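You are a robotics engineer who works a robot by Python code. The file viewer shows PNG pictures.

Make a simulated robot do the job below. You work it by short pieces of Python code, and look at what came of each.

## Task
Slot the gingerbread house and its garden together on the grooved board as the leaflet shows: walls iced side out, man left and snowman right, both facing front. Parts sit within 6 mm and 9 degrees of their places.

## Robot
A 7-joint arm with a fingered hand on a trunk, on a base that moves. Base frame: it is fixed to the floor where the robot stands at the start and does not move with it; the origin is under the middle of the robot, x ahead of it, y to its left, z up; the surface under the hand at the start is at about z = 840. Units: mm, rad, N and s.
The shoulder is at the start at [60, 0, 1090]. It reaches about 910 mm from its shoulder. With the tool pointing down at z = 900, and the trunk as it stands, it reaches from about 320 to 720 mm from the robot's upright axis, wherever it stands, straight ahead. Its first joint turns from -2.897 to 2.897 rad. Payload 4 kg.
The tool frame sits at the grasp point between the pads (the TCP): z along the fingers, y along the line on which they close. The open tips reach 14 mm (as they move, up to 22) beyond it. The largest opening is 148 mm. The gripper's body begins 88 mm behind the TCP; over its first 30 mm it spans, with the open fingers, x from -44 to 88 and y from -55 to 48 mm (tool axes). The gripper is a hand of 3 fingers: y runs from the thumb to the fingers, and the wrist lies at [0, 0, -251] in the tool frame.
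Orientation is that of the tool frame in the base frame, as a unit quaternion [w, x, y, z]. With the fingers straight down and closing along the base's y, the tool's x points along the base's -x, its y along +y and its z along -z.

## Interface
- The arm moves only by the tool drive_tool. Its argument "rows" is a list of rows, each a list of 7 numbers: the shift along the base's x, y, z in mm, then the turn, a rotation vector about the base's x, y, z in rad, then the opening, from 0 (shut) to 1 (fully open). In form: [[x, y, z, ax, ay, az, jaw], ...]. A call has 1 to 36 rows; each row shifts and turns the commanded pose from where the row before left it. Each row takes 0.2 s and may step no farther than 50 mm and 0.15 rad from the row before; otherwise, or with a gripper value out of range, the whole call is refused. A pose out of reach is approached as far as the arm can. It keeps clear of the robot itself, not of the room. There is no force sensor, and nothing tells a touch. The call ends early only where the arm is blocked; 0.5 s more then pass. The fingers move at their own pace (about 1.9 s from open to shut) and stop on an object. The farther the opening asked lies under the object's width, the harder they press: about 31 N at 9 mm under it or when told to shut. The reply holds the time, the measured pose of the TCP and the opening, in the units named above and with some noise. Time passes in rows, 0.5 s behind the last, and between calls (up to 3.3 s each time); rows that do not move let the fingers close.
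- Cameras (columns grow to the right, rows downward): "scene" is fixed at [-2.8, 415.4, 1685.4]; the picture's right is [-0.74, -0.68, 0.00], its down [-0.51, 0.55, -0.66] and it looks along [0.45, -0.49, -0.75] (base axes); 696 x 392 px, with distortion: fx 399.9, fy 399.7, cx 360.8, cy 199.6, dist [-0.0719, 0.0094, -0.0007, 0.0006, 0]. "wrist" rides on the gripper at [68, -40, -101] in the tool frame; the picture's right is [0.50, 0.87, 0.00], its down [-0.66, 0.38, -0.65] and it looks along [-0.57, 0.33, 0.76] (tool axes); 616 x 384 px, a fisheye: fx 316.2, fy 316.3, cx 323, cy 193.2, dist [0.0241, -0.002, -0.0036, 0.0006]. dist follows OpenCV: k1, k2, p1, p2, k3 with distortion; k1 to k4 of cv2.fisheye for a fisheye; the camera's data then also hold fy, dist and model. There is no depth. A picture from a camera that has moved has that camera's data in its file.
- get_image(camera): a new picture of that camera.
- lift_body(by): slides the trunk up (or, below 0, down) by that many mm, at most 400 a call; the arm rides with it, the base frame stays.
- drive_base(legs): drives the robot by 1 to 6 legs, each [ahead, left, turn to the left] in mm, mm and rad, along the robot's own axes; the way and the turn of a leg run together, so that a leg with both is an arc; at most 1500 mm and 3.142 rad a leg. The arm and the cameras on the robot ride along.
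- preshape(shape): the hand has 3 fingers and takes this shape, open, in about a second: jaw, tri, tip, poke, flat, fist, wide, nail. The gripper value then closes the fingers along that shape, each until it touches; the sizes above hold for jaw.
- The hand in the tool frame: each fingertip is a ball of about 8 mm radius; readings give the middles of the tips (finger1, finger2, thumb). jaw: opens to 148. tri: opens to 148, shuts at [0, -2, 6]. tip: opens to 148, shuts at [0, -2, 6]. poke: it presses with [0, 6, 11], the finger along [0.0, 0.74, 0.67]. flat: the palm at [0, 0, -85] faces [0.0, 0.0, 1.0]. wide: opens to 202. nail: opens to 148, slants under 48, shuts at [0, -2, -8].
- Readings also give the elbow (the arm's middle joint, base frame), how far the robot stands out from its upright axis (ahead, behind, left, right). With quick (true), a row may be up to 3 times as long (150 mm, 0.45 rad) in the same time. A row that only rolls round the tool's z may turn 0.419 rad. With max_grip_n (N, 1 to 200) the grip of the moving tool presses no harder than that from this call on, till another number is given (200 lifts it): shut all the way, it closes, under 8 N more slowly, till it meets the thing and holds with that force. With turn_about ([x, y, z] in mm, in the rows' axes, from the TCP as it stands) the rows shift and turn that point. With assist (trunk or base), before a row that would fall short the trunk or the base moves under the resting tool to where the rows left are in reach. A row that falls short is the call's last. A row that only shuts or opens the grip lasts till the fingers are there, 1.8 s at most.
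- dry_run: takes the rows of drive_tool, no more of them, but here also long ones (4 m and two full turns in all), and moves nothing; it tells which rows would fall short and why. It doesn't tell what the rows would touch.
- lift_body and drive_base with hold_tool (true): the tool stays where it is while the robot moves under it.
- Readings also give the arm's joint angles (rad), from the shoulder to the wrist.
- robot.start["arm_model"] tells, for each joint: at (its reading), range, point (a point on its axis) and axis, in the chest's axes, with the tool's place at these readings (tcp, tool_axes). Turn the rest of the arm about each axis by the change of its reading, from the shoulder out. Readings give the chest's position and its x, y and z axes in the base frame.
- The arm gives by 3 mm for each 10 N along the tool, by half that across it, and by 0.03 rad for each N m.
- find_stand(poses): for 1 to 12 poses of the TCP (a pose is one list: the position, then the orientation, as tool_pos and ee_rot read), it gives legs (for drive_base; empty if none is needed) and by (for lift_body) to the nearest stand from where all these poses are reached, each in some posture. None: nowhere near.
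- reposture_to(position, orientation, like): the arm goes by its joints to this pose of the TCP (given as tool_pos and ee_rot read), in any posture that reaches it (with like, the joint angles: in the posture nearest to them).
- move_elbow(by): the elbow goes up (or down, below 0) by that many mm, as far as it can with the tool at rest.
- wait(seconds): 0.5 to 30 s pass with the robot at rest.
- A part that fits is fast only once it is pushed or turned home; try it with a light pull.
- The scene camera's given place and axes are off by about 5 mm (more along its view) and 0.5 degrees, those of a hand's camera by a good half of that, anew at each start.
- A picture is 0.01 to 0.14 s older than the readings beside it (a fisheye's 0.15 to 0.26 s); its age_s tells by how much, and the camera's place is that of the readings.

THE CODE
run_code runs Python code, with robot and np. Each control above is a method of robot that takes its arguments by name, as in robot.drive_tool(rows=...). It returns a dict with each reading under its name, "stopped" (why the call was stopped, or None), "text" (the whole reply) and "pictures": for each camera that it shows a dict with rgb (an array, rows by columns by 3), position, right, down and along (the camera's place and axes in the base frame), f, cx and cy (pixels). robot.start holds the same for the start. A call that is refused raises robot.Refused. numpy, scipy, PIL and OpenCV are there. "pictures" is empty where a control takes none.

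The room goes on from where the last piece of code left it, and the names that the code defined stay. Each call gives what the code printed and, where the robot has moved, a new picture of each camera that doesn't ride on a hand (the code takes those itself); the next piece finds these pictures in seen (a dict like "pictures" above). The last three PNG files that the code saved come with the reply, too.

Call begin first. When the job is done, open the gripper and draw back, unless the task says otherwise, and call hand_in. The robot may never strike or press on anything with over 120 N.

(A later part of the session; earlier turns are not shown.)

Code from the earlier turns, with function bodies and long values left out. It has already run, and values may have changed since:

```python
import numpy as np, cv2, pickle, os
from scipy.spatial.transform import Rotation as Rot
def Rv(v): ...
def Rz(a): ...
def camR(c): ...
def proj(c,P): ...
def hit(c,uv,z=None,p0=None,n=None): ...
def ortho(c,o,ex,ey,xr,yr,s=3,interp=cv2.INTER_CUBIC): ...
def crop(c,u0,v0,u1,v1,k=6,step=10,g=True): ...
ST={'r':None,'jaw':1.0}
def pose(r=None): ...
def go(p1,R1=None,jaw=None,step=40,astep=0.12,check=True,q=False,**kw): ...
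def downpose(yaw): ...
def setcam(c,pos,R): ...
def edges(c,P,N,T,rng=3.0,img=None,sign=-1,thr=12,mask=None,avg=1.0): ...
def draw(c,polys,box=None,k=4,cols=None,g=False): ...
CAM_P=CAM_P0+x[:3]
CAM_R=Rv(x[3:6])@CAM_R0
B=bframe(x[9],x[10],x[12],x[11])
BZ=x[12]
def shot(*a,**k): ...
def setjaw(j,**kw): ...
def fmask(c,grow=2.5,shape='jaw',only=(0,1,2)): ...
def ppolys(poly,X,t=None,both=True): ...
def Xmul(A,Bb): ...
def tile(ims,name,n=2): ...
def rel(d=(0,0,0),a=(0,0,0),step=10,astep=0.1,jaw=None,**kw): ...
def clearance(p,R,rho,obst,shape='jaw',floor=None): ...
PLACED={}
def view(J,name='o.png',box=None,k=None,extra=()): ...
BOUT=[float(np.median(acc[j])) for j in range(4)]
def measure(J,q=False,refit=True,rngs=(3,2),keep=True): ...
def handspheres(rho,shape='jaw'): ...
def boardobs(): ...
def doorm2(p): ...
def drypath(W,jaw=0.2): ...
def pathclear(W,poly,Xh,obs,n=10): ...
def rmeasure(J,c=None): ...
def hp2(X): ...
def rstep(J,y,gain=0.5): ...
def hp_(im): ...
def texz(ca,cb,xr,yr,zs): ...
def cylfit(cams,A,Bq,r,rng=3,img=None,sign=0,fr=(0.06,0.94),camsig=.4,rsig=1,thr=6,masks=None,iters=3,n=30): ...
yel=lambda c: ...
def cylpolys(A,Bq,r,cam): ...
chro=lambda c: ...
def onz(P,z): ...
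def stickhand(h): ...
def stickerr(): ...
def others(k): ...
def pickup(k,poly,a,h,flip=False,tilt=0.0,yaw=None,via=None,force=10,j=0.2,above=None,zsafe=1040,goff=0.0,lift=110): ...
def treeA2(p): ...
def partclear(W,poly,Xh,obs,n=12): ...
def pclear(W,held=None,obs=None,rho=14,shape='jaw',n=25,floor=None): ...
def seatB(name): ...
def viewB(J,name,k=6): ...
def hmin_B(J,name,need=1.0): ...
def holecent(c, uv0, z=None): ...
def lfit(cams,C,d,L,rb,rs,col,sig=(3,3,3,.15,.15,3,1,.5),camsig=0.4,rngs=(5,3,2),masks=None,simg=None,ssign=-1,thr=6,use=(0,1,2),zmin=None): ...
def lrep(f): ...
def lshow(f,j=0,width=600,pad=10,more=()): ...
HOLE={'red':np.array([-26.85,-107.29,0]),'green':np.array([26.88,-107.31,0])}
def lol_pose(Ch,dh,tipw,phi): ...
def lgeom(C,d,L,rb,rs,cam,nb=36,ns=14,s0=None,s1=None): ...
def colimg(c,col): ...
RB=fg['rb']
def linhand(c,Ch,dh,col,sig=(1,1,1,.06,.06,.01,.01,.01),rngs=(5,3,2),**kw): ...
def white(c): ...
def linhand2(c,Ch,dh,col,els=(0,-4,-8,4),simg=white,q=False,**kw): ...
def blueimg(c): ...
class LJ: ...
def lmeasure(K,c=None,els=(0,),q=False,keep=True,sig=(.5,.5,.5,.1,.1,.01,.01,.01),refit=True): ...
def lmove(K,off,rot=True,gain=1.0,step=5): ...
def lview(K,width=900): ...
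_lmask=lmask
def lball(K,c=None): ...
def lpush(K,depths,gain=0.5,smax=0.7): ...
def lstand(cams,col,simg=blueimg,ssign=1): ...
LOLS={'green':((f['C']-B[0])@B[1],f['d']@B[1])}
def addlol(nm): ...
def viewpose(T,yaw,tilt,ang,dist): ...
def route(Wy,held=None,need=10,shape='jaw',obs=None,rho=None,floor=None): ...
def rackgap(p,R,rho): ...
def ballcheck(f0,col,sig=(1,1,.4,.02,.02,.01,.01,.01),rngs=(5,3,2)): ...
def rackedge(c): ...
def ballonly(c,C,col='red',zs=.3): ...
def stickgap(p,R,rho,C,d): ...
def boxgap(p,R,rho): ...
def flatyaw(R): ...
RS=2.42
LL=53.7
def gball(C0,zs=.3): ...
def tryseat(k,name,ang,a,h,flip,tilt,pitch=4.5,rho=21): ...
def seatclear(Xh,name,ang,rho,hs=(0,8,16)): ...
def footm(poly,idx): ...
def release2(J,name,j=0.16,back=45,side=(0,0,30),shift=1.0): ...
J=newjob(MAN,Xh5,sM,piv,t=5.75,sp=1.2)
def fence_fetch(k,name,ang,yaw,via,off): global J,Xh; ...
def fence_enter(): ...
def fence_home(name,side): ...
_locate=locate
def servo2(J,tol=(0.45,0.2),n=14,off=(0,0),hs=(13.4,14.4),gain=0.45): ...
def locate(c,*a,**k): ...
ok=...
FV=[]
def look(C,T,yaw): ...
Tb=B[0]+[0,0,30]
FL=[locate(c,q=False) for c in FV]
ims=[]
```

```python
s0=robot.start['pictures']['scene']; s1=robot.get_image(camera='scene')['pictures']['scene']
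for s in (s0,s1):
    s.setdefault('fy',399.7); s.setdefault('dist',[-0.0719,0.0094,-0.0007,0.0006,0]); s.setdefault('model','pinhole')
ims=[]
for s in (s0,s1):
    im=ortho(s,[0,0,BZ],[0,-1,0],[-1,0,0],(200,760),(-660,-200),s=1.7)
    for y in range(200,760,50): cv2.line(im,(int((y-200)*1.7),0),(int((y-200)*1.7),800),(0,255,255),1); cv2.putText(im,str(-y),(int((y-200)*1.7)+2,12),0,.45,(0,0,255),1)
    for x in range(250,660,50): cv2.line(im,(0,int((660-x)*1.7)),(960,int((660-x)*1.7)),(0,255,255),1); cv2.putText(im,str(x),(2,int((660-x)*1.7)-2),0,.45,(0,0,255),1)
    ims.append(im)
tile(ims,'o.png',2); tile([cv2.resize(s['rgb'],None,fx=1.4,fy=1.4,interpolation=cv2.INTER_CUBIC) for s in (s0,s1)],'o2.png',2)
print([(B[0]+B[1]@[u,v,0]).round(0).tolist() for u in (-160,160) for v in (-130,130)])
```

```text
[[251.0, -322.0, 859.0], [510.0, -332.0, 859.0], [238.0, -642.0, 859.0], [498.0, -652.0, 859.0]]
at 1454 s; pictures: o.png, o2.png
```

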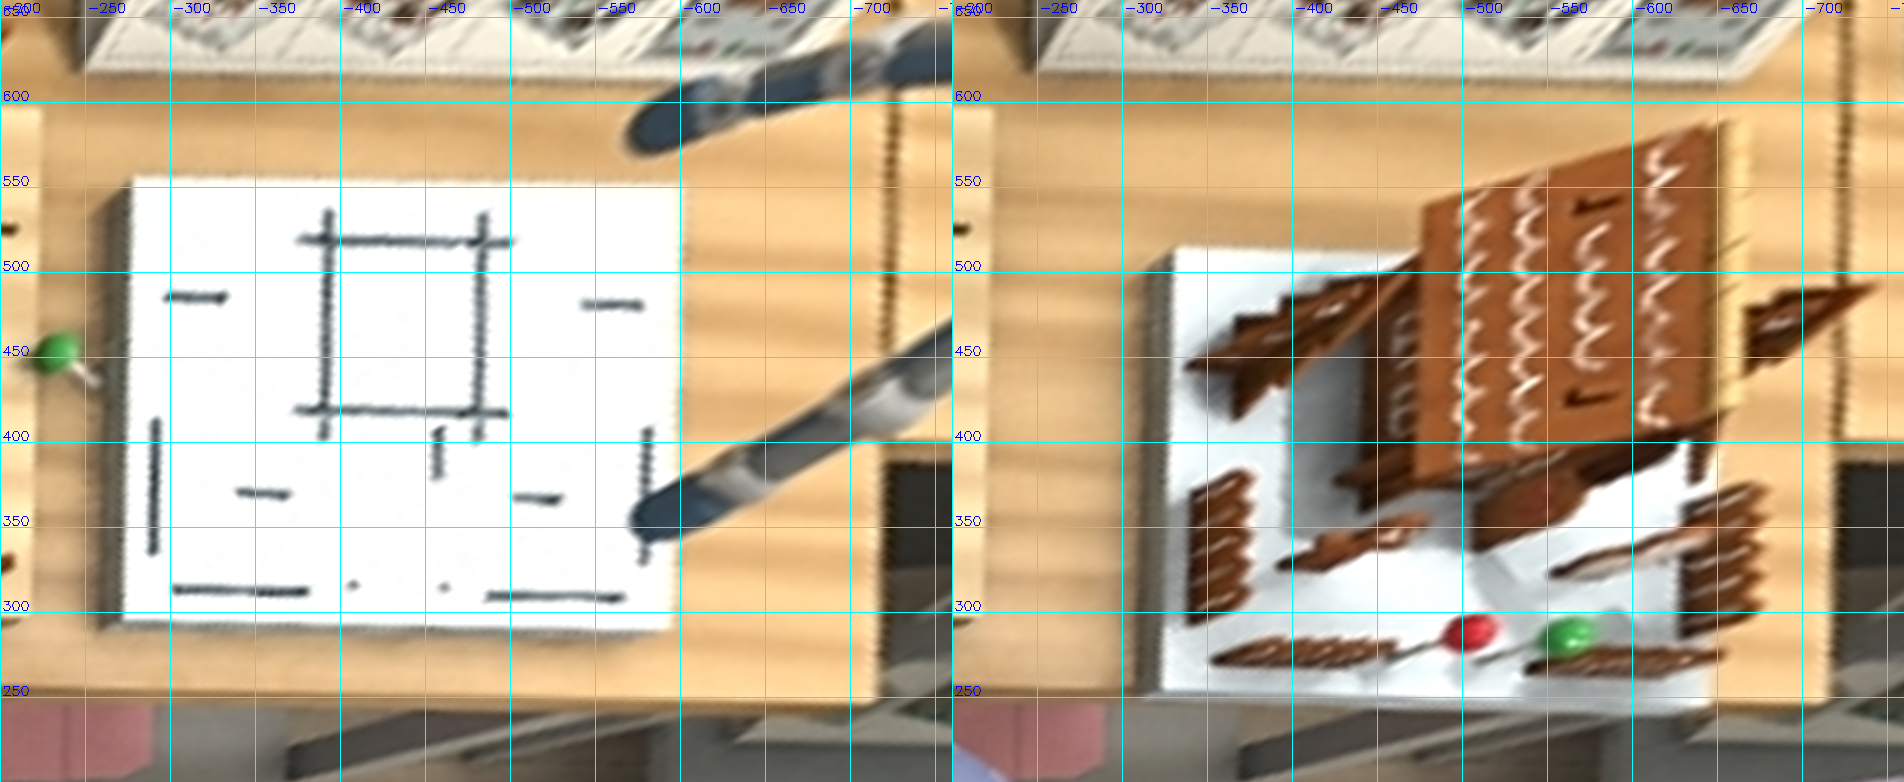

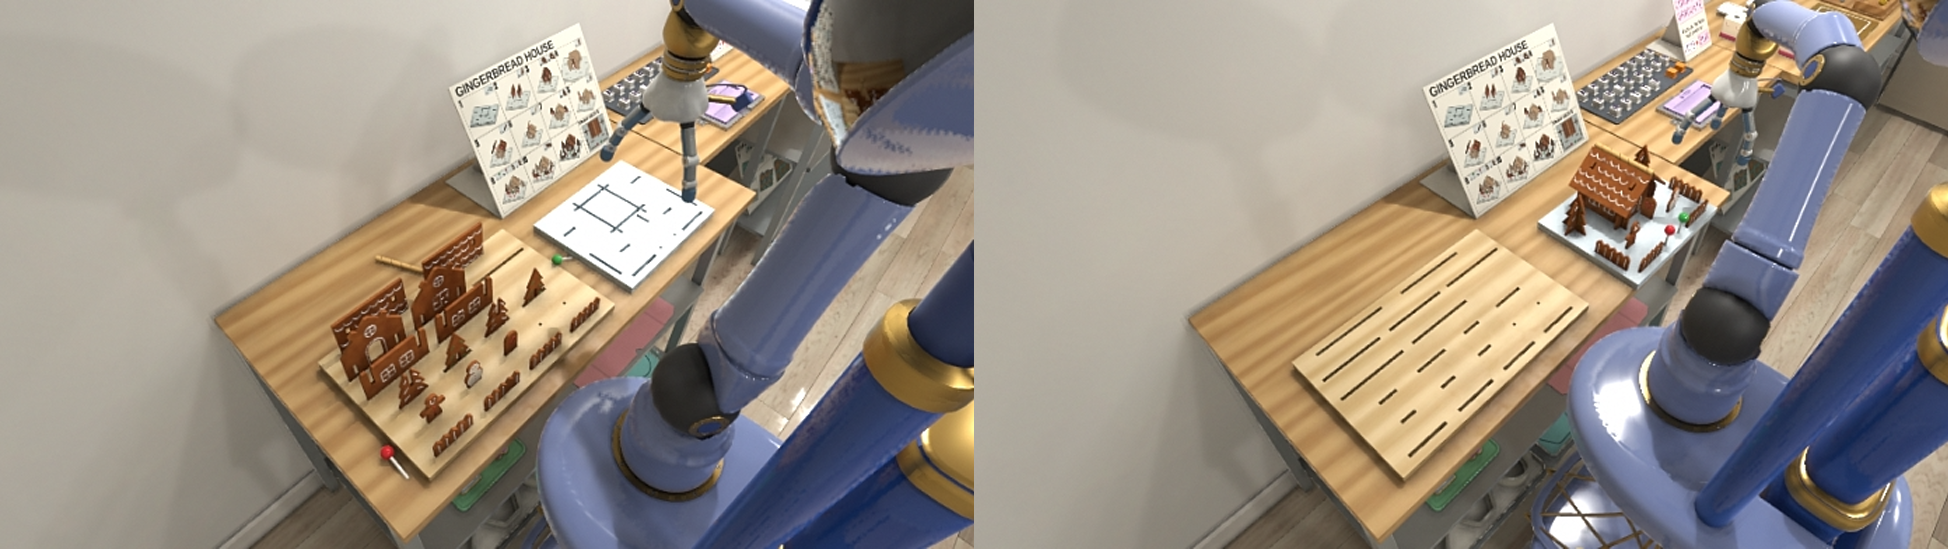

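```python
print('tray',[hit(s1,u,845).round(0).tolist() for u in ((489,77),(510,88),(432,72),(450,88))])
def pushpose(side,gap,tilt=4.0):
    n={'front':np.array([0,1.,0]),'right':np.array([-1.,0,0])}[side]; e={'front':np.array([0,BOUT[2],0]),'right':np.array([BOUT[1],0,0])}[side]
    nw=B[1]@n; yaw=np.arctan2(-nw[0],nw[1]); R=Rv(np.cross([0,0,1.],nw)*np.radians(tilt))@downpose(yaw)
    mid=B[0]+B[1]@e-nw*(8+gap); mid[2]=852.3
    return mid-R@[0,41,6],yaw,R,nw
def boxgap2(p,R,rho):
    S=handspheres(rho); Q=p+S[:,:3]@R.T; P=(Q-B[0])@B[1]; d=np.clip(np.c_[np.abs(P[:,0])-160,np.abs(P[:,1])-130,P[:,2]],0,None)
    return round(float((np.linalg.norm(d,axis=1)-S[:,3]).min()),1),(Q[[24,49,74],2]-8-841.3).round(1)
setjaw(1.0); c=shot(); print(c['tips'].tolist())
pf,yf,Rf,nf=pushpose('front',0); pr,yr,Rr,nr=pushpose('right',0)
print(pf,yf,clearance(pf,Rf,82,boardobs()),boxgap2(pf,Rf,82)); print(pr,yr,clearance(pr,Rr,82,boardobs()),boxgap2(pr,Rr,82))
drypath([(np.array([215,-540,1030.]),downpose(-0.8)),(pf-nf*8+[0,0,150],Rf),(pf-nf*8,Rf),(pf+nf*25,Rf),(pf+[0,0,180],Rf),(np.array([250,-650,1030.]),downpose(-0.8)),(pr+nf*22-nr*8+[0,0,130],Rr),(pr+nf*22-nr*8,Rr),(pr+nf*22+nr*27,Rr)],1.0)
```

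```text
tray [[[566.0, -942.0, 845.0]], [[467.0, -930.0, 845.0]], [[750.0, -816.0, 845.0]], [[634.0, -770.0, 845.0]]]
[[71.5, 41.1, 6.2], [-71.4, 40.2, 6.2], [0.2, -82.0, 6.1]]
[ 196.68 -480.13  861.15] -1.6088526009689983 {'fenFL': 15.2, 'fenFR': 15.4, 'lol_red1': 23.5, 'lol_green1': 25.4, 'lol_red0': 25.5} (-0.8, array([ 3. ,  3. , 11.6]))
[ 366.48 -695.16  861.15] -0.03805627417410171 {'treeR': 8.0, 'fenR': 13.0, 'treeBR': 34.4, 'fenFR': 42.7, 'snow': 61.3} (-0.2, array([ 3. ,  3. , 11.6]))
rows [2, 4, 5, 6, 7, 9, 11, 12, 13]
every row is in reach
at 1455 s; pictures: scene
```

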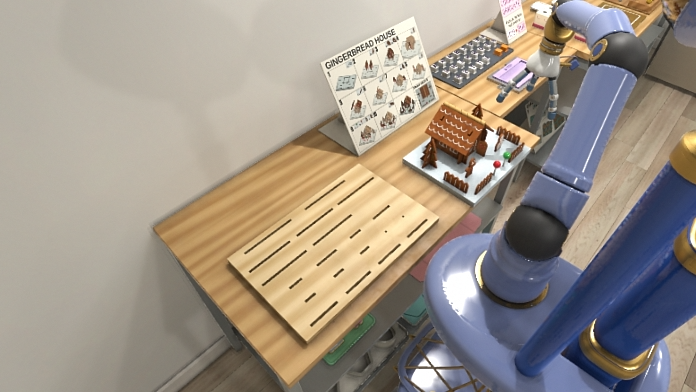

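```python
B_asm=B
route([([205,-540,1030],-0.8),(pf-nf*10+[0,0,150],yf,Rf)],need=12)
route([(pf-nf*10+[0,0,25],yf,Rf)],need=12,floor=800); go(pf-nf*10,Rf,step=5,q=True)
def boardnow(c):
    """board pose from the scene camera, against a reference picture"""
    return robot.get_image(camera='scene')['pictures']['scene']
def sshift(sa,sb):
    o=[ortho(s,[0,0,BZ],[0,-1,0],[-1,0,0],(285,400),(-560,-380),s=3).astype(np.float32) for s in (sa,sb)]
    m=[np.clip((x[...,2]-0.75*x[...,0]),-20,30) for x in o]; t=m[0][110:420,60:260]
    r=cv2.matchTemplate(m[1],t,cv2.TM_CCOEFF_NORMED); _,v,_,l=cv2.minMaxLoc(r); return np.array([-(l[1]-110)/3,-(l[0]-60)/3]).round(1),round(v,2)
def scn():
    s=robot.get_image(camera='scene')['pictures']['scene']; s.setdefault('fy',399.7); s.setdefault('dist',[-0.0719,0.0094,-0.0007,0.0006,0]); s.setdefault('model','pinhole'); return s
c0=shot(); sa=scn(); print(c0['hp'],c0['tips'].tolist(),sshift(s1,sa))
rel(nf*7,step=2); rel(nf*8,step=0.8); c1=shot(); sb=scn(); print((c1['hp']-pf)@nf,c1['hp'],c1['tips'].tolist(),sshift(s1,sb),ST['r']['stopped'])
tile([c0['rgb'],c1['rgb']],'o.png',2)
```

```text
part (1000000000.0,) hand (64.6, 'stick', 0, 0.21)
rows [2, 4]
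every row is in reach
part (1000000000.0,) hand (25.4, 'fenFL', 0, 0.88)
rows [1]
every row is in reach
[ 186.96 -480.39  861.97] [[71.5, 41.1, 6.2], [-71.4, 40.2, 6.2], [0.2, -82.0, 6.1]] (array([0., 0.]), 1.0)
2.3988479435650816 [ 199.11 -479.42  862.19] [[71.3, 40.6, 6.3], [-71.5, 41.0, 5.7], [0.2, -82.0, 6.1]] (array([ 2.7, -0.3]), 1.0) None
at 1467 s; pictures: scene, o.png
```

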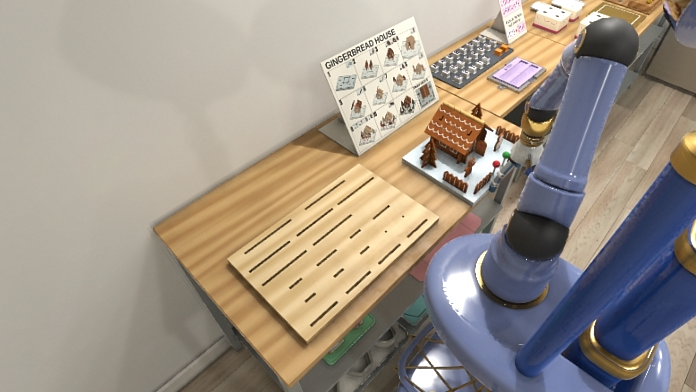

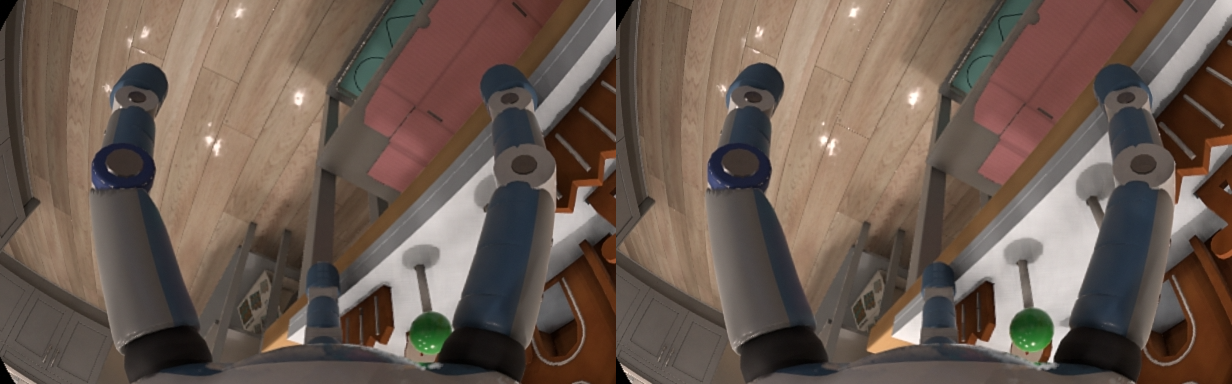

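```python
rel(nf*12,step=0.8); c1=shot(); print((c1['hp']-pf)@nf,sshift(s1,scn()),ST['r']['stopped'])
rel(nf*14.5,step=0.8); c1=shot(); sh,_=sshift(s1,scn()); print((c1['hp']-pf)@nf,sh,ST['r']['stopped'])
rel(-nf*12,step=2); B=(B_asm[0]+np.r_[sh,0],B_asm[1]); c2=shot()
p0,_=pose(); route([(p0+[0,0,25],yf,Rf),(p0+[0,0,170],yf,Rf)],need=10,floor=800)
c3=shot(); cl=locate(c3,q=False,rngs=(6,3,2)); tile([c1['rgb'],c3['rgb']],'o.png',2)
```

```text
15.236425972869467 (array([16.7, -1.3]), 0.99) None
29.636490583405426 [31. -1.] None
part (1000000000.0,) hand (25.7, 'fenFL', 0, 0.04)
rows [1, 2]
every row is in reach
loc [ 0.37 -0.08  0.01] [0.   0.   0.08] n 45 med 0.03 sd [0.94 0.62 0.35]
at 1481 s; pictures: scene, o.png
```

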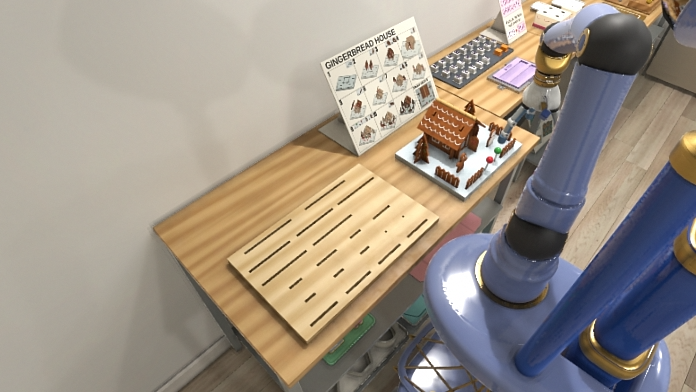

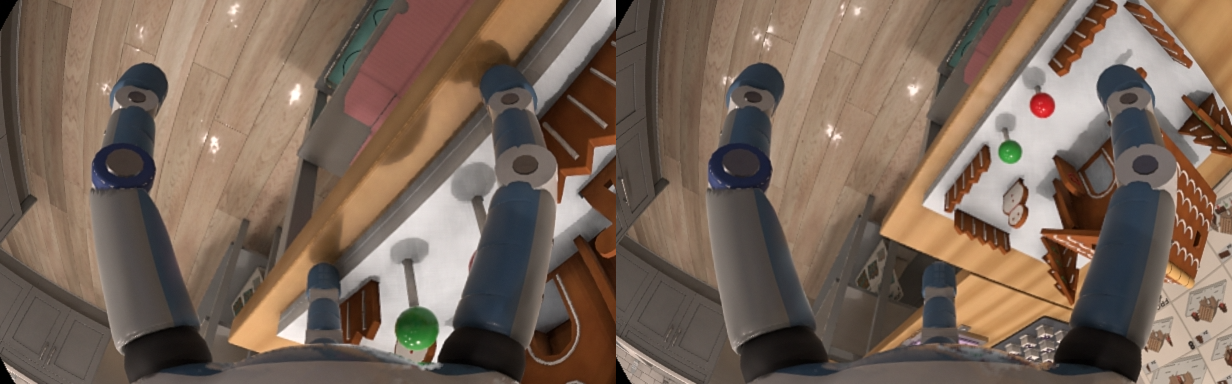

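```python
pr,yr,Rr,nr=pushpose('right',0); print(pr,clearance(pr,Rr,82,boardobs()),boxgap2(pr,Rr,82))
route([([240,-660,1035],-0.8),(pr-nr*12+[0,0,150],yr,Rr),(pr-nr*12+[0,0,30],yr,Rr)],need=12)
c0=shot(); cl=locate(c0,q=False,rngs=(6,3,2))
go(pr-nr*10,Rr,step=5,q=True); c0=shot(); print(c0['hp'],(c0['hp']-pr)@nr)
rel(nr*7,step=2); rel(nr*12,step=0.8); c1=shot(); sh,_=sshift(s1,scn()); print((c1['hp']-pr)@nr,sh,ST['r']['stopped'])
if sh[1]>2 and not ST['r']['stopped']:
    rel(nr*(20.5-sh[1]),step=0.8); c1=shot(); print((c1['hp']-pr)@nr,sshift(s1,scn()))
rel(-nr*12,step=2); sh,_=sshift(s1,scn()); print(sh); B=(B_asm[0]+np.r_[sh,0],B_asm[1])
p0,_=pose(); route([(p0+[0,0,25],yr,Rr),(p0+[0,-10,160],yr,Rr)],need=10,floor=800)
c3=shot(); cl=locate(c3,q=False,rngs=(6,3,2)); tile([c1['rgb'],c3['rgb']],'o.png',2)
```

```text
[ 397.48 -696.16  861.15] {'treeR': 8.0, 'fenR': 13.0, 'treeBR': 34.4, 'fenFR': 42.7, 'snow': 61.3} (-0.2, array([ 3. ,  3. , 11.6]))
part (1000000000.0,) hand (14.9, 'floor', 2, 1.0)
rows [2, 4, 5]
would fall short: row 4 (row 4: the arm is stretched; short by 10.0 mm and 0.035 rad; another posture of the arm reaches the last pose; with assist the robot looks for a place from which the rows are in reach)
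Traceback (most recent call last):
  File "code202", line 2, in <module>
    route([([240,-660,1035],-0.8),(pr-nr*12+[0,0,150],yr,Rr),(pr-nr*12+[0,0,30],yr,Rr)],need=12)
    ~~~~~^^^^^^^^^^^^^^^^^^^^^^^^^^^^^^^^^^^^^^^^^^^^^^^^^^^^^^^^^^^^^^^^^^^^^^^^^^^^^^^^^^^^^^^
  File "code146", line 5, in route
    if not drypath(W,ST['jaw']): raise RuntimeError('reach')
                                 ^^^^^^^^^^^^^^^^^^^^^^^^^^^
RuntimeError: reach
at 1481 s; pictures: scene
```

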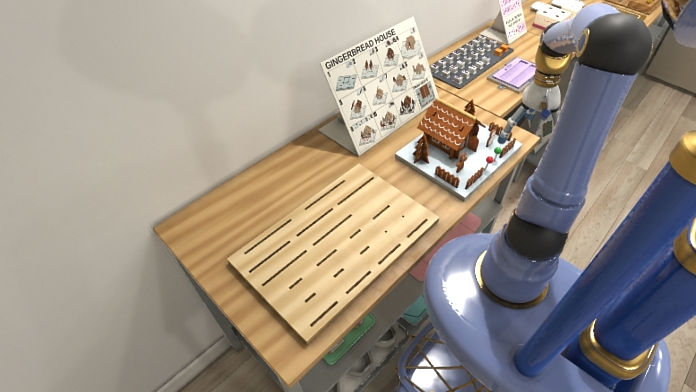

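```python
route([([240,-680,1010],-0.6),(pr-nr*12+[-30,0,90],yr,Rr),(pr-nr*12+[0,0,30],yr,Rr)],need=12)
c0=shot(); cl=locate(c0,q=False,rngs=(6,3,2))
assert drypath([(pr-nr*10,Rr),(pr+nr*25,Rr)],1.0)
go(pr-nr*10,Rr,step=5,q=True); c0=shot(); print(c0['hp'],(c0['hp']-pr)@nr)
rel(nr*7,step=2); rel(nr*12,step=0.8); c1=shot(); sh,_=sshift(s1,scn()); print((c1['hp']-pr)@nr,sh,ST['r']['stopped'])
if sh[1]>2 and not ST['r']['stopped']:
    rel(nr*(20-sh[1]),step=0.8); c1=shot(); print((c1['hp']-pr)@nr,sshift(s1,scn()))
rel(-nr*14,step=2); sh,_=sshift(s1,scn()); print(sh); B=(B_asm[0]+np.r_[sh,0],B_asm[1])
p0,_=pose(); route([(p0+[0,0,25],yr,Rr),(p0+[-30,-5,100],yr,Rr)],need=10,floor=800)
c3=shot(); cl=locate(c3,q=False,rngs=(6,3,2)); tile([c1['rgb'],c3['rgb']],'o.png',2)
```

```text
part (1000000000.0,) hand (14.9, 'floor', 2, 1.0)
rows [2, 3, 4]
every row is in reach
loc [ 1.31 -0.05  0.36] [ 0.01 -0.01 -0.07] n 10 med 0.08 sd [0.64 2.   0.32]
rows [1, 2]
every row is in reach
[ 400.69 -706.24  864.09] -9.948373968948937
7.137212520792861 [31.3  7.7] None
17.85073681971884 (array([31.7, 17. ]), 0.99)
[31.7 16.7]
part (1000000000.0,) hand (17.7, 'treeR', 0, 0.04)
rows [1, 2]
every row is in reach
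loc [ 1.89 -0.07  0.31] [ 0.01 -0.01  0.12] n 42 med 0.04 sd [0.42 2.   0.34]
at 1501 s; pictures: scene, o.png
```

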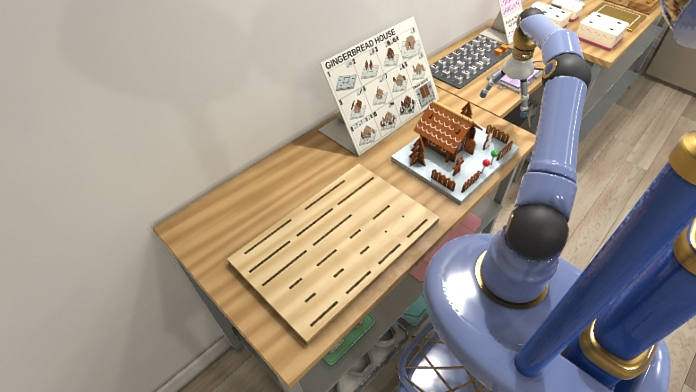

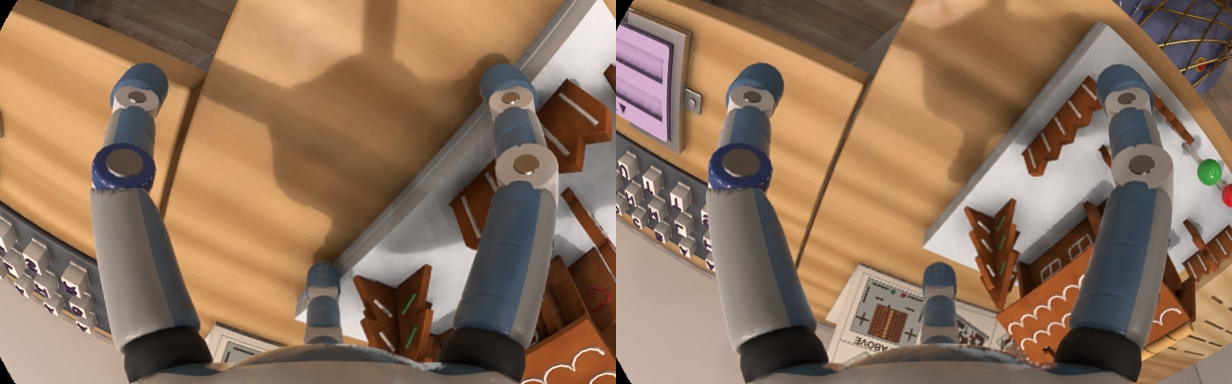

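```python
FV=[]; dB=B[0]-B_asm[0]; Tb=B[0]+[0,0,30]
route([([310,-680,1020],0.0)],need=15)
for C,yaw in (([230,-680,1130],0.3),([150,-480,1130],-0.55),([290,-270,1150],-1.7)):
    w=look(np.array(C)+dB,Tb+[10,0,20],yaw); route([w],need=15); FV.append(shot())
FL=[locate(c,q=False,rngs=(5,3,2)) for c in FV]
for nm in ('red','green'):
    hw=B[0]+B[1]@HOLE[nm]; f=lfit(FL,hw+[0,0,43],[0,0,-1],LL,RB,RS,nm,sig=(3,3,3,.001,.001,.01,.3,.01),camsig=.3,rngs=(7,3,2),masks=[_lmask(c) for c in FL],use=(0,),thr=4); b=(f['C']-hw)@B[1]
    print(nm,b,np.degrees(np.arctan2(np.hypot(*b[:2]),b[2]+5)).round(1),f['n'])
ims=[]
for c in FL:
    pl=[]
    for k,(p,X) in PLACED.items():
        if k.startswith('lol') or k in ('back','wallL','wallR','front'): continue
        pl+=ppolys(p,Xmul(B,X),5.75,both=False)
    ims.append(np.ascontiguousarray(draw(c,pl,(130,0,490,335),2.7,cols=[(0,255,0)]*len(pl))[::-1,::-1]))
tile(ims[:2],'o.png',2); tile([ims[2],np.ascontiguousarray(crop(FL[1],130,0,490,335,k=2.7,g=False)[::-1,::-1])],'o2.png',2)
```

```text
part (1000000000.0,) hand (50.4, 'treeR', 0, 0.04)
rows [1]
every row is in reach
part (1000000000.0,) hand (65.0, 'stick', 0, 1.0)
rows [1]
every row is in reach
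part (1000000000.0,) hand (39.8, 'stick', 0, 0.75)
rows [2]
every row is in reach
part (1000000000.0,) hand (38.5, 'stick', 0, 0.12)
rows [2]
every row is in reach
loc [ 1.44 -1.04  0.02] [-0.01 -0.01 -0.02] n 10 med 0.06 sd [0.98 1.19 0.63]
loc [ 0.57 -1.71 -0.02] [-0.01 -0.    0.11] n 28 med 0.06 sd [0.85 0.71 0.37]
loc [ 0.07 -0.57  0.23] [-0.01 -0.    0.29] n 62 med 0.07 sd [0.42 1.08 0.37]
red [ 2.47 -4.8  41.99] 6.6 [31, 31, 31]
green [ 0.55 -0.09 42.49] 0.7 [31, 31, 31]
at 1509 s; pictures: scene, o.png, o2.png
```

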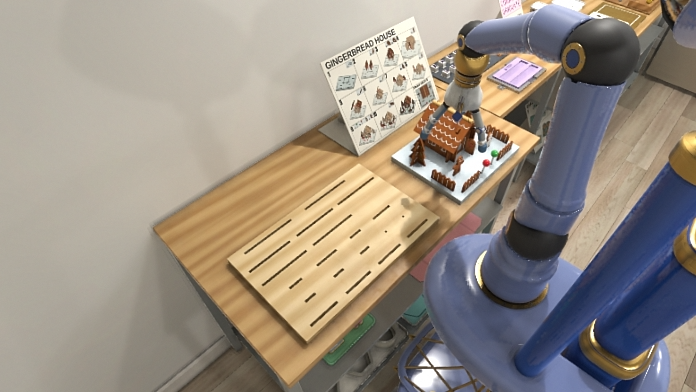

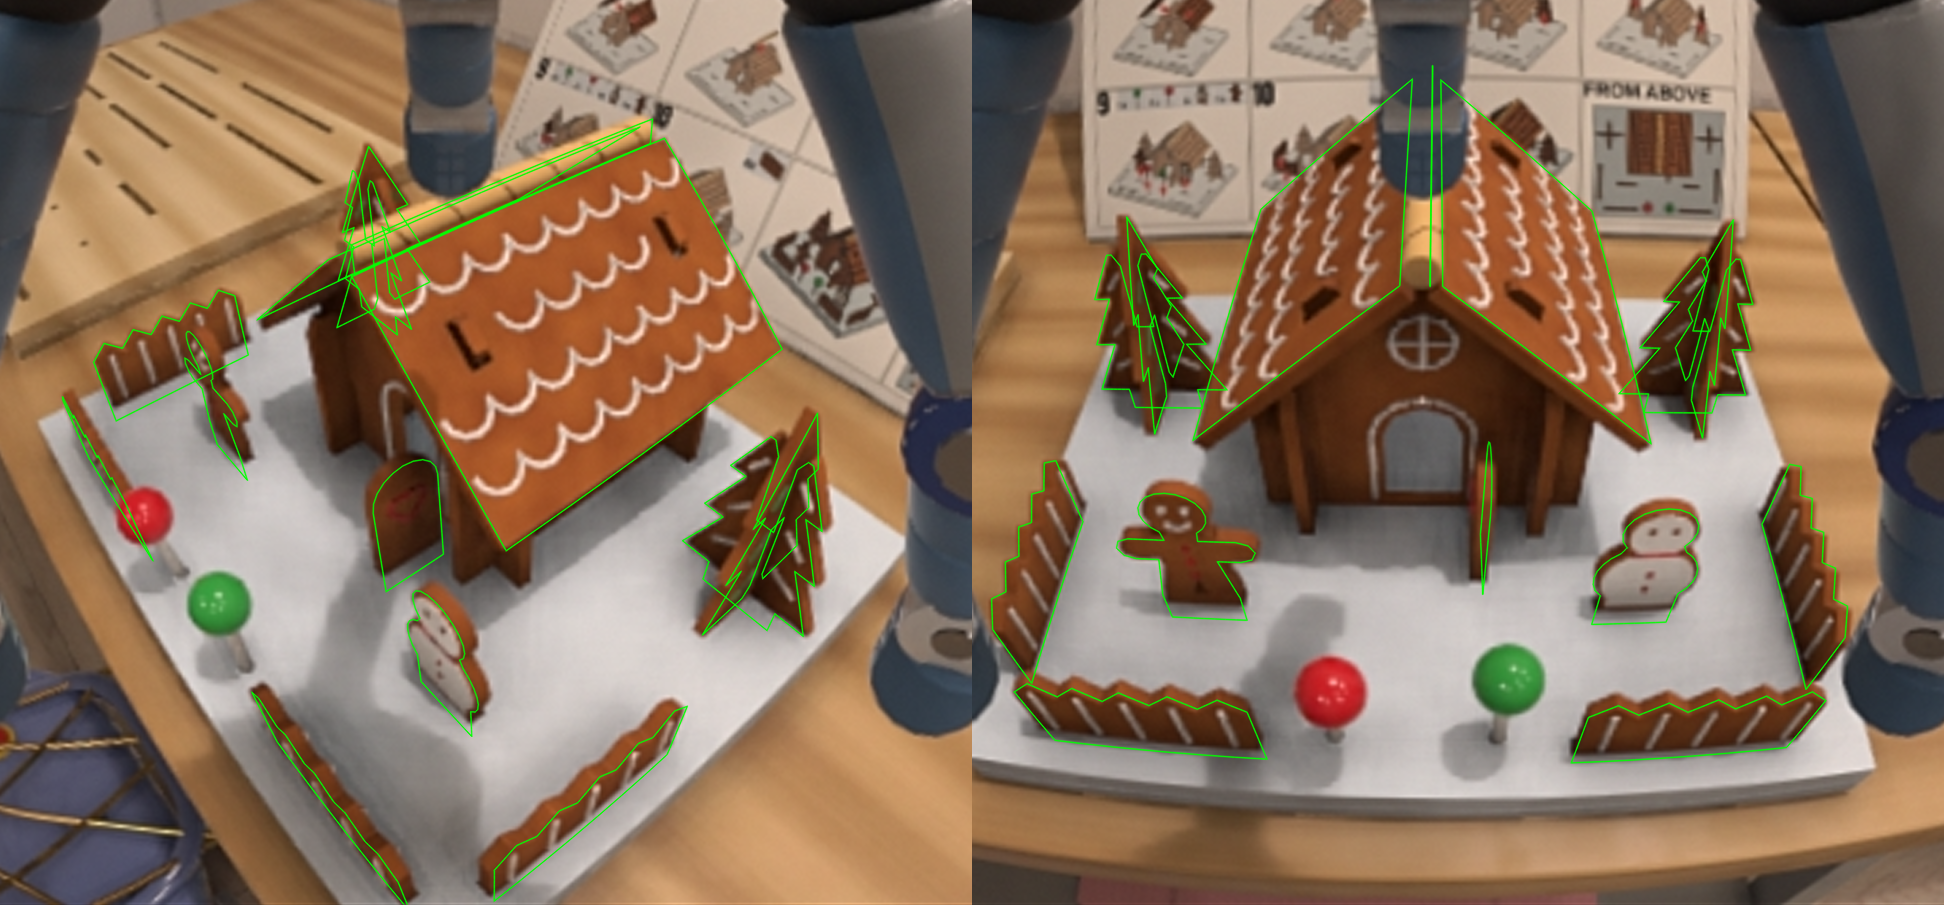

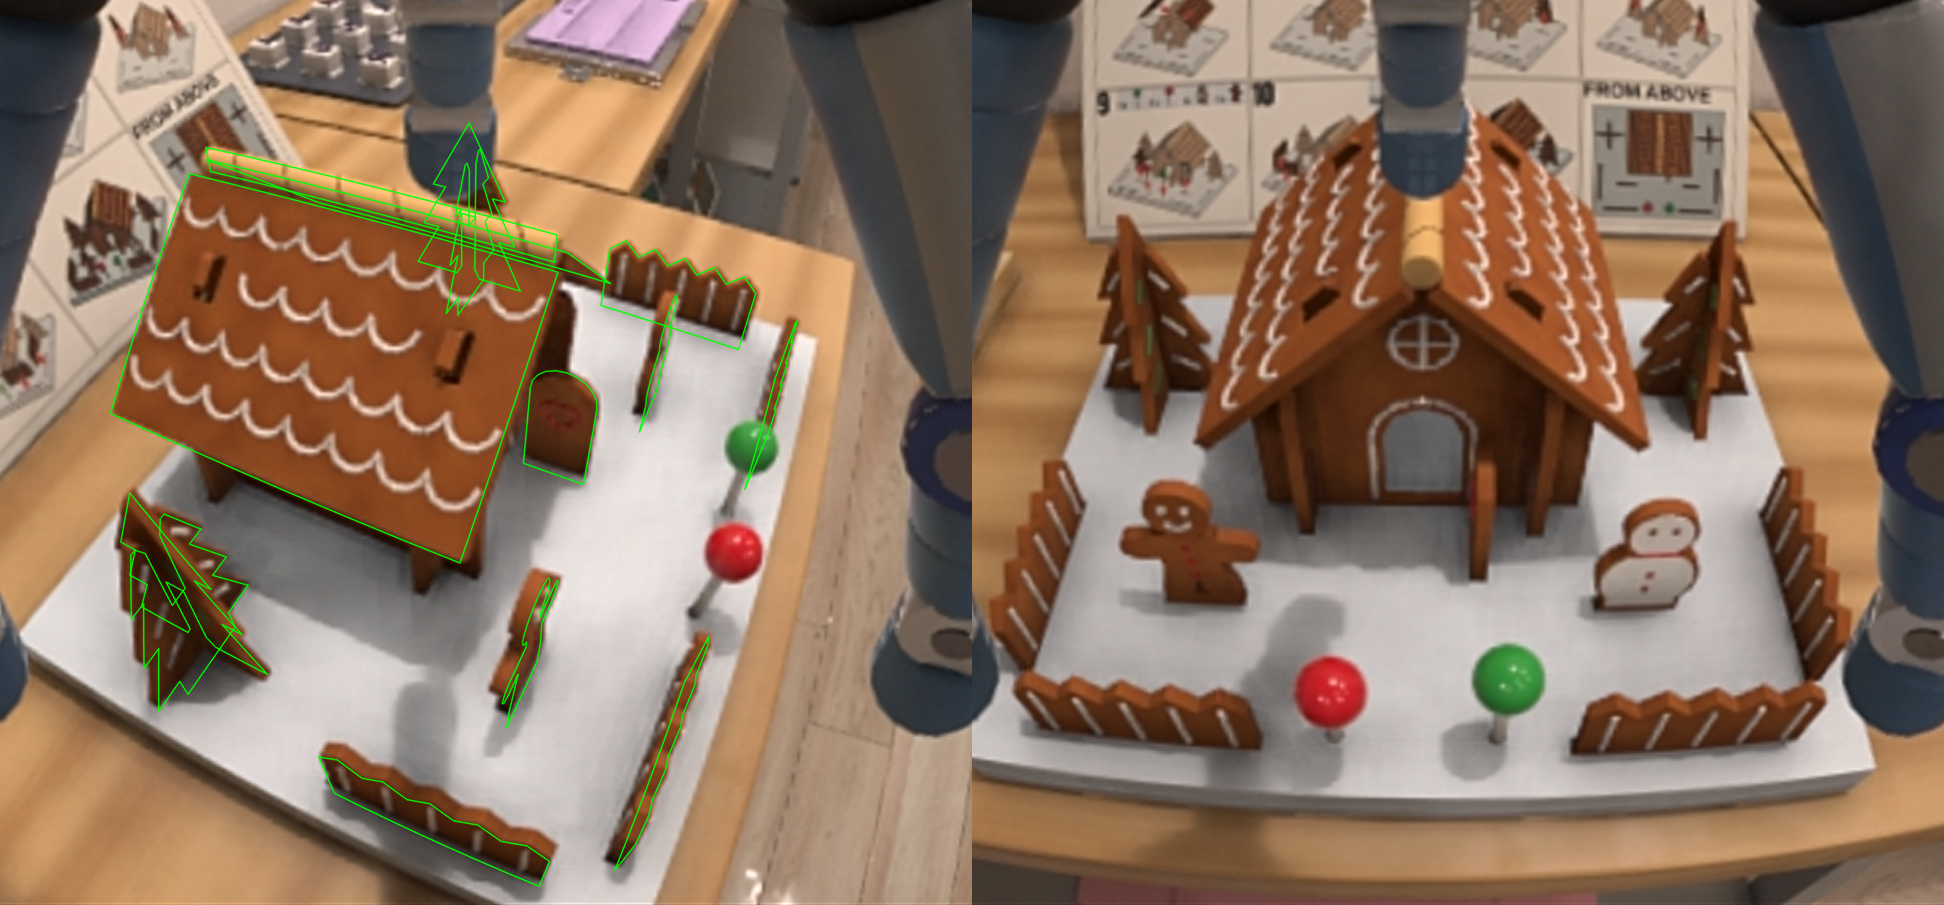

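```python
B=(B[0]-np.r_[np.mean([c['loc']['x'][:2] for c in FL[1:]],0),0],Rz(np.radians(-0.2))@B[1])
hg=B[0]+B[1]@HOLE['red']; C0=hg+B[1]@[2.3,-4.8,42.6]
d0=C0-hg-np.array([0,0,-10.7]); a0=np.cross([0,0,1.],d0/np.linalg.norm(d0)); Rt=Rv(a0)@downpose(-0.55); pt=C0-Rt@[0,0,5.2]
ob={k:v for k,v in boardobs().items() if 'red' not in k}
print(clearance(pt,Rt,26,ob,floor=BZ),clearance(hg+[0,0,48.2],downpose(-0.55),26,ob,floor=BZ))
setjaw(0.24)
route([([280,-400,1030],-1.0),(pt-Rt[:,2]*80,-0.55,Rt),(pt-Rt[:,2]*32,-0.55,Rt)],need=8)
def gball(C0,col='red',zs=.3):
    c=shot(); m=fmask(c)
    for nm in LOLS:
        for s in np.linspace(0,44,20): u=proj(c,B[0]+B[1]@HOLE[nm]+[0,0,s])[0]; cv2.circle(m,(int(u[0]),int(u[1])),34 if s>43 else 9,1,-1)
    cl=locate(c,mask=m); f=lfit([cl],C0,[0,0,-1],LL,RB,RS,col,sig=(2,2,zs,.001,.001,.01,.01,.01),camsig=0,masks=[_lmask(c)],rngs=(6,3,2),use=(0,),thr=4)
    print('ball',(f['C']-hg)@B[1],'in hand',(f['C']-cl['hp'])@cl['hR'],f['n'],'loc',cl['loc']['n'],cl['loc']['x'][:3],cl['loc']['sd'][:3]); return cl,f
cl,f=gball(C0); tile([lshow(f,0,pad=30,more=[hg+(3.3*np.c_[np.cos(np.radians(np.arange(0,361,60))),np.sin(np.radians(np.arange(0,361,60))),np.zeros(7)])@B[1].T]),cl['rgb']],'o.png')
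```

```text
{'fenFL': 10.0, 'lol_green1': 13.4, 'lol_green0': 13.9, 'roofL': 22.6, 'floor': 31.7} {'fenFL': 6.4, 'lol_green0': 11.6, 'roofL': 13.6, 'lol_green1': 14.1, 'man': 29.7}
part (1000000000.0,) hand (18.1, 'lol_red1', 2, 1.0)
rows [2, 3, 4]
every row is in reach
ball [ 2.65 -5.03 42.91] in hand [-0.44 -2.36 37.19] [31] loc 14 [ 0.24  0.75 -0.01] [1.45 0.6  0.24]
at 1516 s; pictures: scene, o.png
```

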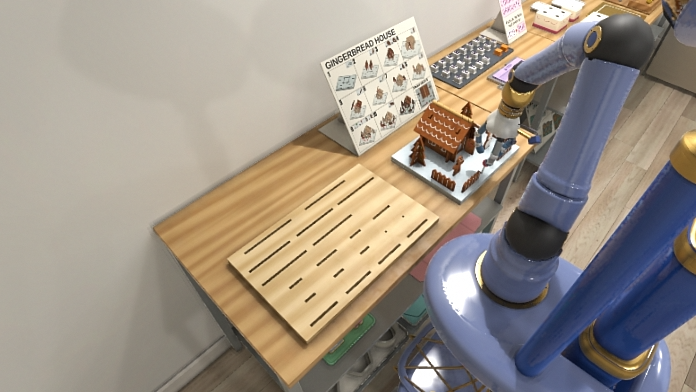

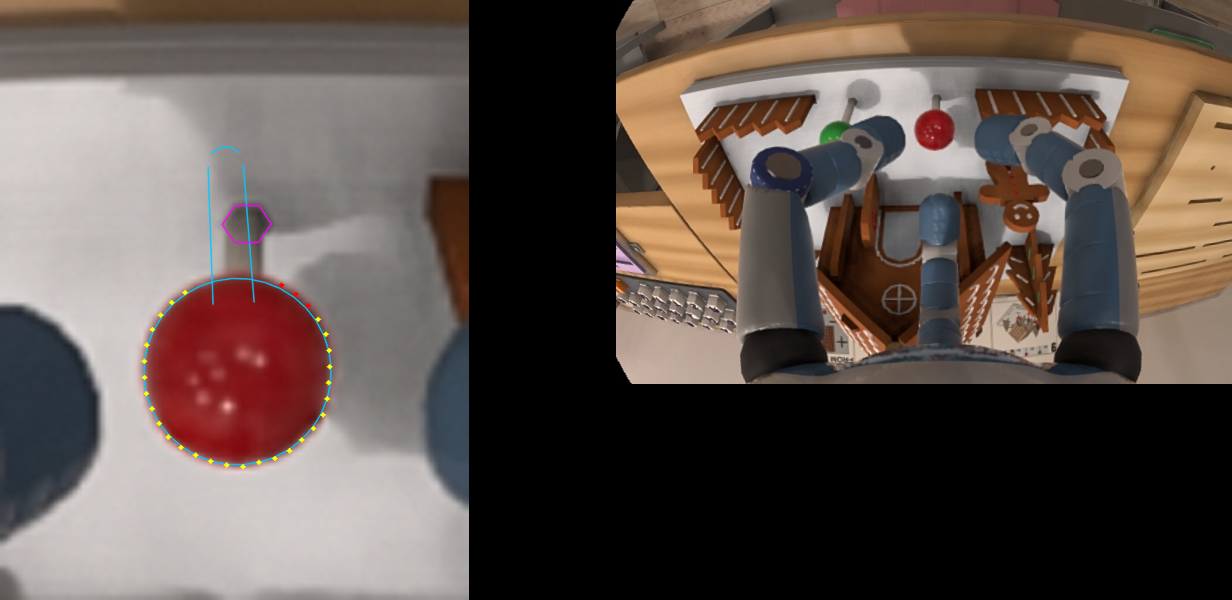

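```python
_locate3=_locate
def locate(c,*a,**k):
    cc=_locate3(c,*a,**k); us=np.linspace(-70,30,30); P=B[0]+np.c_[us,np.full(30,BOUT[2]),0*us]@B[1].T
    i,uv,nn,b=edges(cc,P,np.tile(B[1]@[0,-1,0],(30,1)),np.tile(B[1]@[1,0,0],(30,1)),4,mask=fmask(cc),img=cc['rgb'][...,2].astype(float)*.5+cc['rgb'][...,1]*.5,thr=8)
    if len(i)>8:
        dv=BOUT[2]-np.median(((np.array([hit(cc,u,BZ).ravel() for u in uv])-B[0])@B[1])[:,1]); d=B[1][:,1]*dv
        c2=setcam(cc,np.array(cc['position'])+d,camR(cc)); c2['hp']=cc['hp']+d; c2['hR']=cc['hR']; c2['loc']=cc['loc']; print('dv %.2f'%dv,end=' '); return c2
    return cc
cl,f=gball(C0); z=cl['hR'][:,2]
rel(f['C']-z*20-cl['hp'],step=5); cl,f=gball(C0)
for i in range(5):
    e=f['C']-z*5.2-cl['hp']
    if np.abs(e).max()<0.7: break
    rel(e*(1 if i==0 else .7),step=3); cl,f=gball(C0)
b0=(f['C']-hg)@B[1]; bias=np.r_[b0[:2]-[2.6,-4.7],0]; print('bias',bias)
setjaw(0,max_grip_n=3); rel(); cl,f=gball(f['C']); print(cl['tips'].tolist())
Ch=(f['C']-cl['hp'])@cl['hR']; goal=hg+B[1]@(bias*0.5+[-.2,.3,43.0]); pn=goal-Rv(-a0)@cl['hR']@Ch
rel(pn-cl['hp'],-a0,step=1,astep=.02); cl,f=gball(hg+[0,0,43])
for i in range(5):
    e=goal-f['C']
    if np.abs(e[:2]).max()<0.6: break
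    rel(e*[.7,.7,.4],step=1); cl,f=gball(hg+[0,0,43])
setjaw(0.22); rel(); robot.wait(seconds=1.5); cl,f=gball(hg+[0,0,42.8])
tile([lshow(f,0,pad=30),cl['rgb']],'o.png')
```

```text
dv 0.00 ball [ 2.65 -5.11 42.93] in hand [-0.39 -2.39 37.19] [31] loc 14 [ 0.21  0.76 -0.04] [1.45 0.6  0.24]
dv 0.25 ball [ 2.69 -5.33 43.09] in hand [ 0.14  0.05 19.8 ] [31] loc 13 [0.01 0.21 0.73] [2.   0.6  0.23]
dv 0.35 ball [ 2.84 -5.44 43.16] in hand [-0.45  1.03  5.87] [31] loc 10 [0.07 1.61 0.55] [2.   0.61 0.23]
dv 0.22 ball [ 2.74 -5.59 43.17] in hand [0.9  0.34 5.51] [31] loc 13 [0.01 0.21 0.27] [2.   0.6  0.21]
dv 0.13 ball [ 2.66 -5.72 43.21] in hand [0.05 0.02 5.24] [31] loc 11 [0.03 0.6  0.84] [2.   0.6  0.22]
bias [ 0.06 -1.02  0.  ]
dv 0.14 ball [ 1.85 -5.43 43.5 ] in hand [0.14 0.94 4.7 ] [23] loc 11 [0.03 0.58 0.82] [2.   0.6  0.22]
[[15.1, 7.4, 6.5], [-15.1, 9.0, 6.2], [-0.5, -15.8, 6.1]]
dv 0.45 ball [-0.6   0.22 43.07] in hand [0.05 1.01 4.63] [22] loc 14 [ 0.01  0.25 -0.51] [2.   0.51 0.22]
dv 0.50 ball [-2.02 -5.36 43.17] in hand [ 5.63 -0.58  4.41] [31] loc 12 [ 0.01  0.33 -0.55] [2.   0.55 0.23]
at 1531 s; pictures: scene, o.png
```

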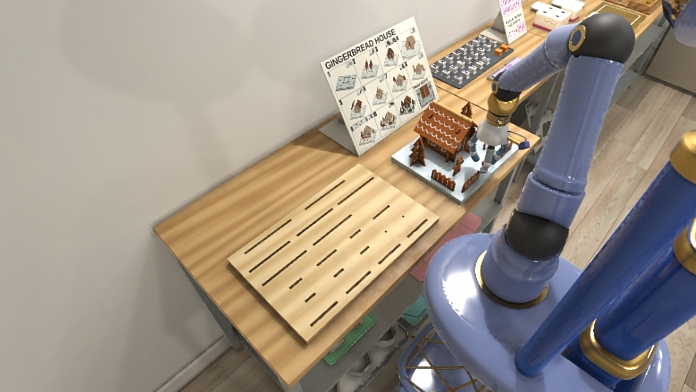

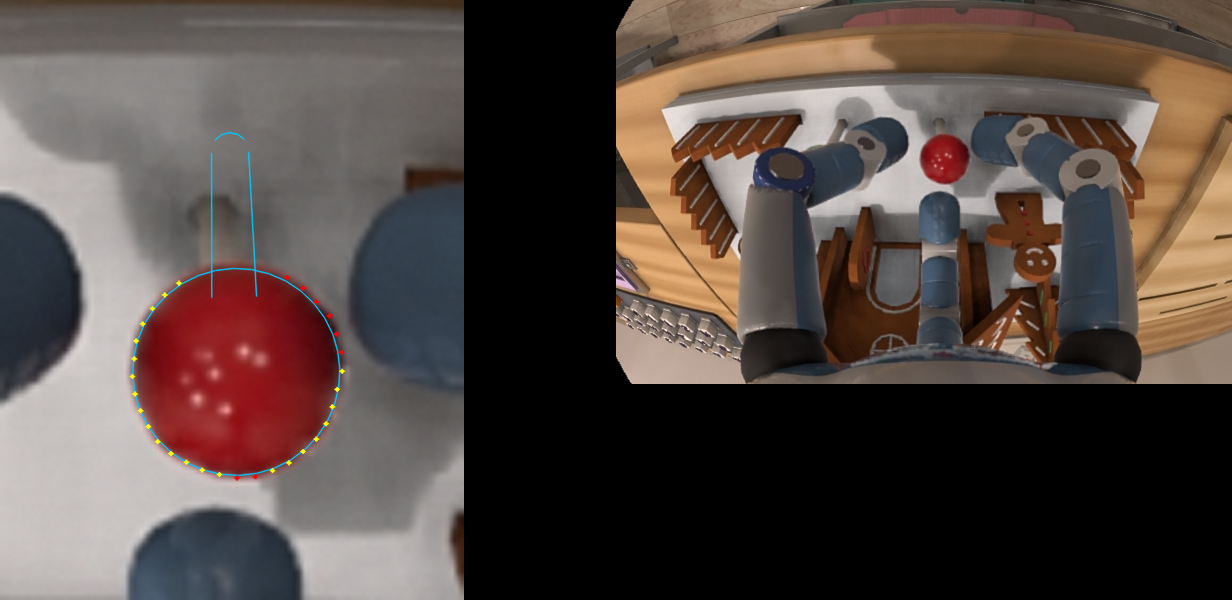

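```python
C0=f['C'].copy(); C0[2]=BZ+42.8
print(clearance(C0+[0,0,5.2],cl['hR'],24.3,ob,floor=BZ))
for i in range(5):
    e=f['C']+[0,0,5.2]-cl['hp']
    if np.abs(e).max()<0.7: break
    rel(e*(.9 if i==0 else .7),step=1); cl,f=gball(C0)
setjaw(0.155,max_grip_n=1.5); rel(); cl,f=gball(C0); print(cl['tips'].tolist())
goal=hg+B[1]@[0.2,0.0,0]
d=goal-cl['hp']; d[2]=0; rel(d,step=0.5); cl,f=gball(hg+[0,0,42.8])
for i in range(4):
    d=goal-cl['hp']; d[2]=0; e=(f['C']-goal)[:2]
    if np.abs(e).max()<0.9 and np.abs(d).max()<0.8: break
    rel(d*.7 if np.abs(e).max()<0.9 else np.r_[-e,0],step=0.5); cl,f=gball(hg+[0,0,42.8])
setjaw(0.24); robot.wait(seconds=2); cl,f=gball(hg+[0,0,42.8])
tile([lshow(f,0,pad=30),cl['rgb']],'o.png')
```

```text
{'fenFL': 8.5, 'lol_green0': 17.2, 'lol_green1': 18.7, 'roofL': 19.7, 'man': 32.3}
dv -0.42 ball [-2.1  -5.65 43.3 ] in hand [ 0.61 -0.09  4.3 ] [31] loc 12 [0.02 0.42 0.58] [2.   0.56 0.23]
dv 0.29 ball [-2.06 -5.6  43.26] in hand [0.29 0.89 5.12] [31] loc 11 [0.01 0.19 0.6 ] [2.   0.57 0.24]
dv 0.43 ball [-2.19 -5.59 43.35] in hand [ 0.08 -0.22  5.1 ] [31] loc 11 [-0.   -0.07 -0.13] [2.   0.56 0.24]
dv 0.50 ball [-2.33 -5.1  43.04] in hand [-0.23  0.18  5.42] [29] loc 12 [-0.   -0.1  -0.17] [2.   0.56 0.24]
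[[17.0, 9.6, 5.4], [-17.0, 9.8, 5.8], [-0.6, -18.9, 6.2]]
dv -0.87 ball [-0.4  -1.81 43.22] in hand [0.95 0.1  5.53] [29] loc 12 [0.03 0.65 0.13] [2.   0.54 0.23]
dv 0.19 ball [-0.31 -0.17 43.24] in hand [0.72 0.05 5.23] [30] loc 12 [0.02 0.33 0.96] [2.   0.54 0.24]
dv 0.19 ball [ 0.22 -0.43 43.37] in hand [ 0.68 -0.52  5.11] [31] loc 12 [0.02 0.31 0.97] [2.   0.54 0.24]
at 1545 s; pictures: scene, o.png
```

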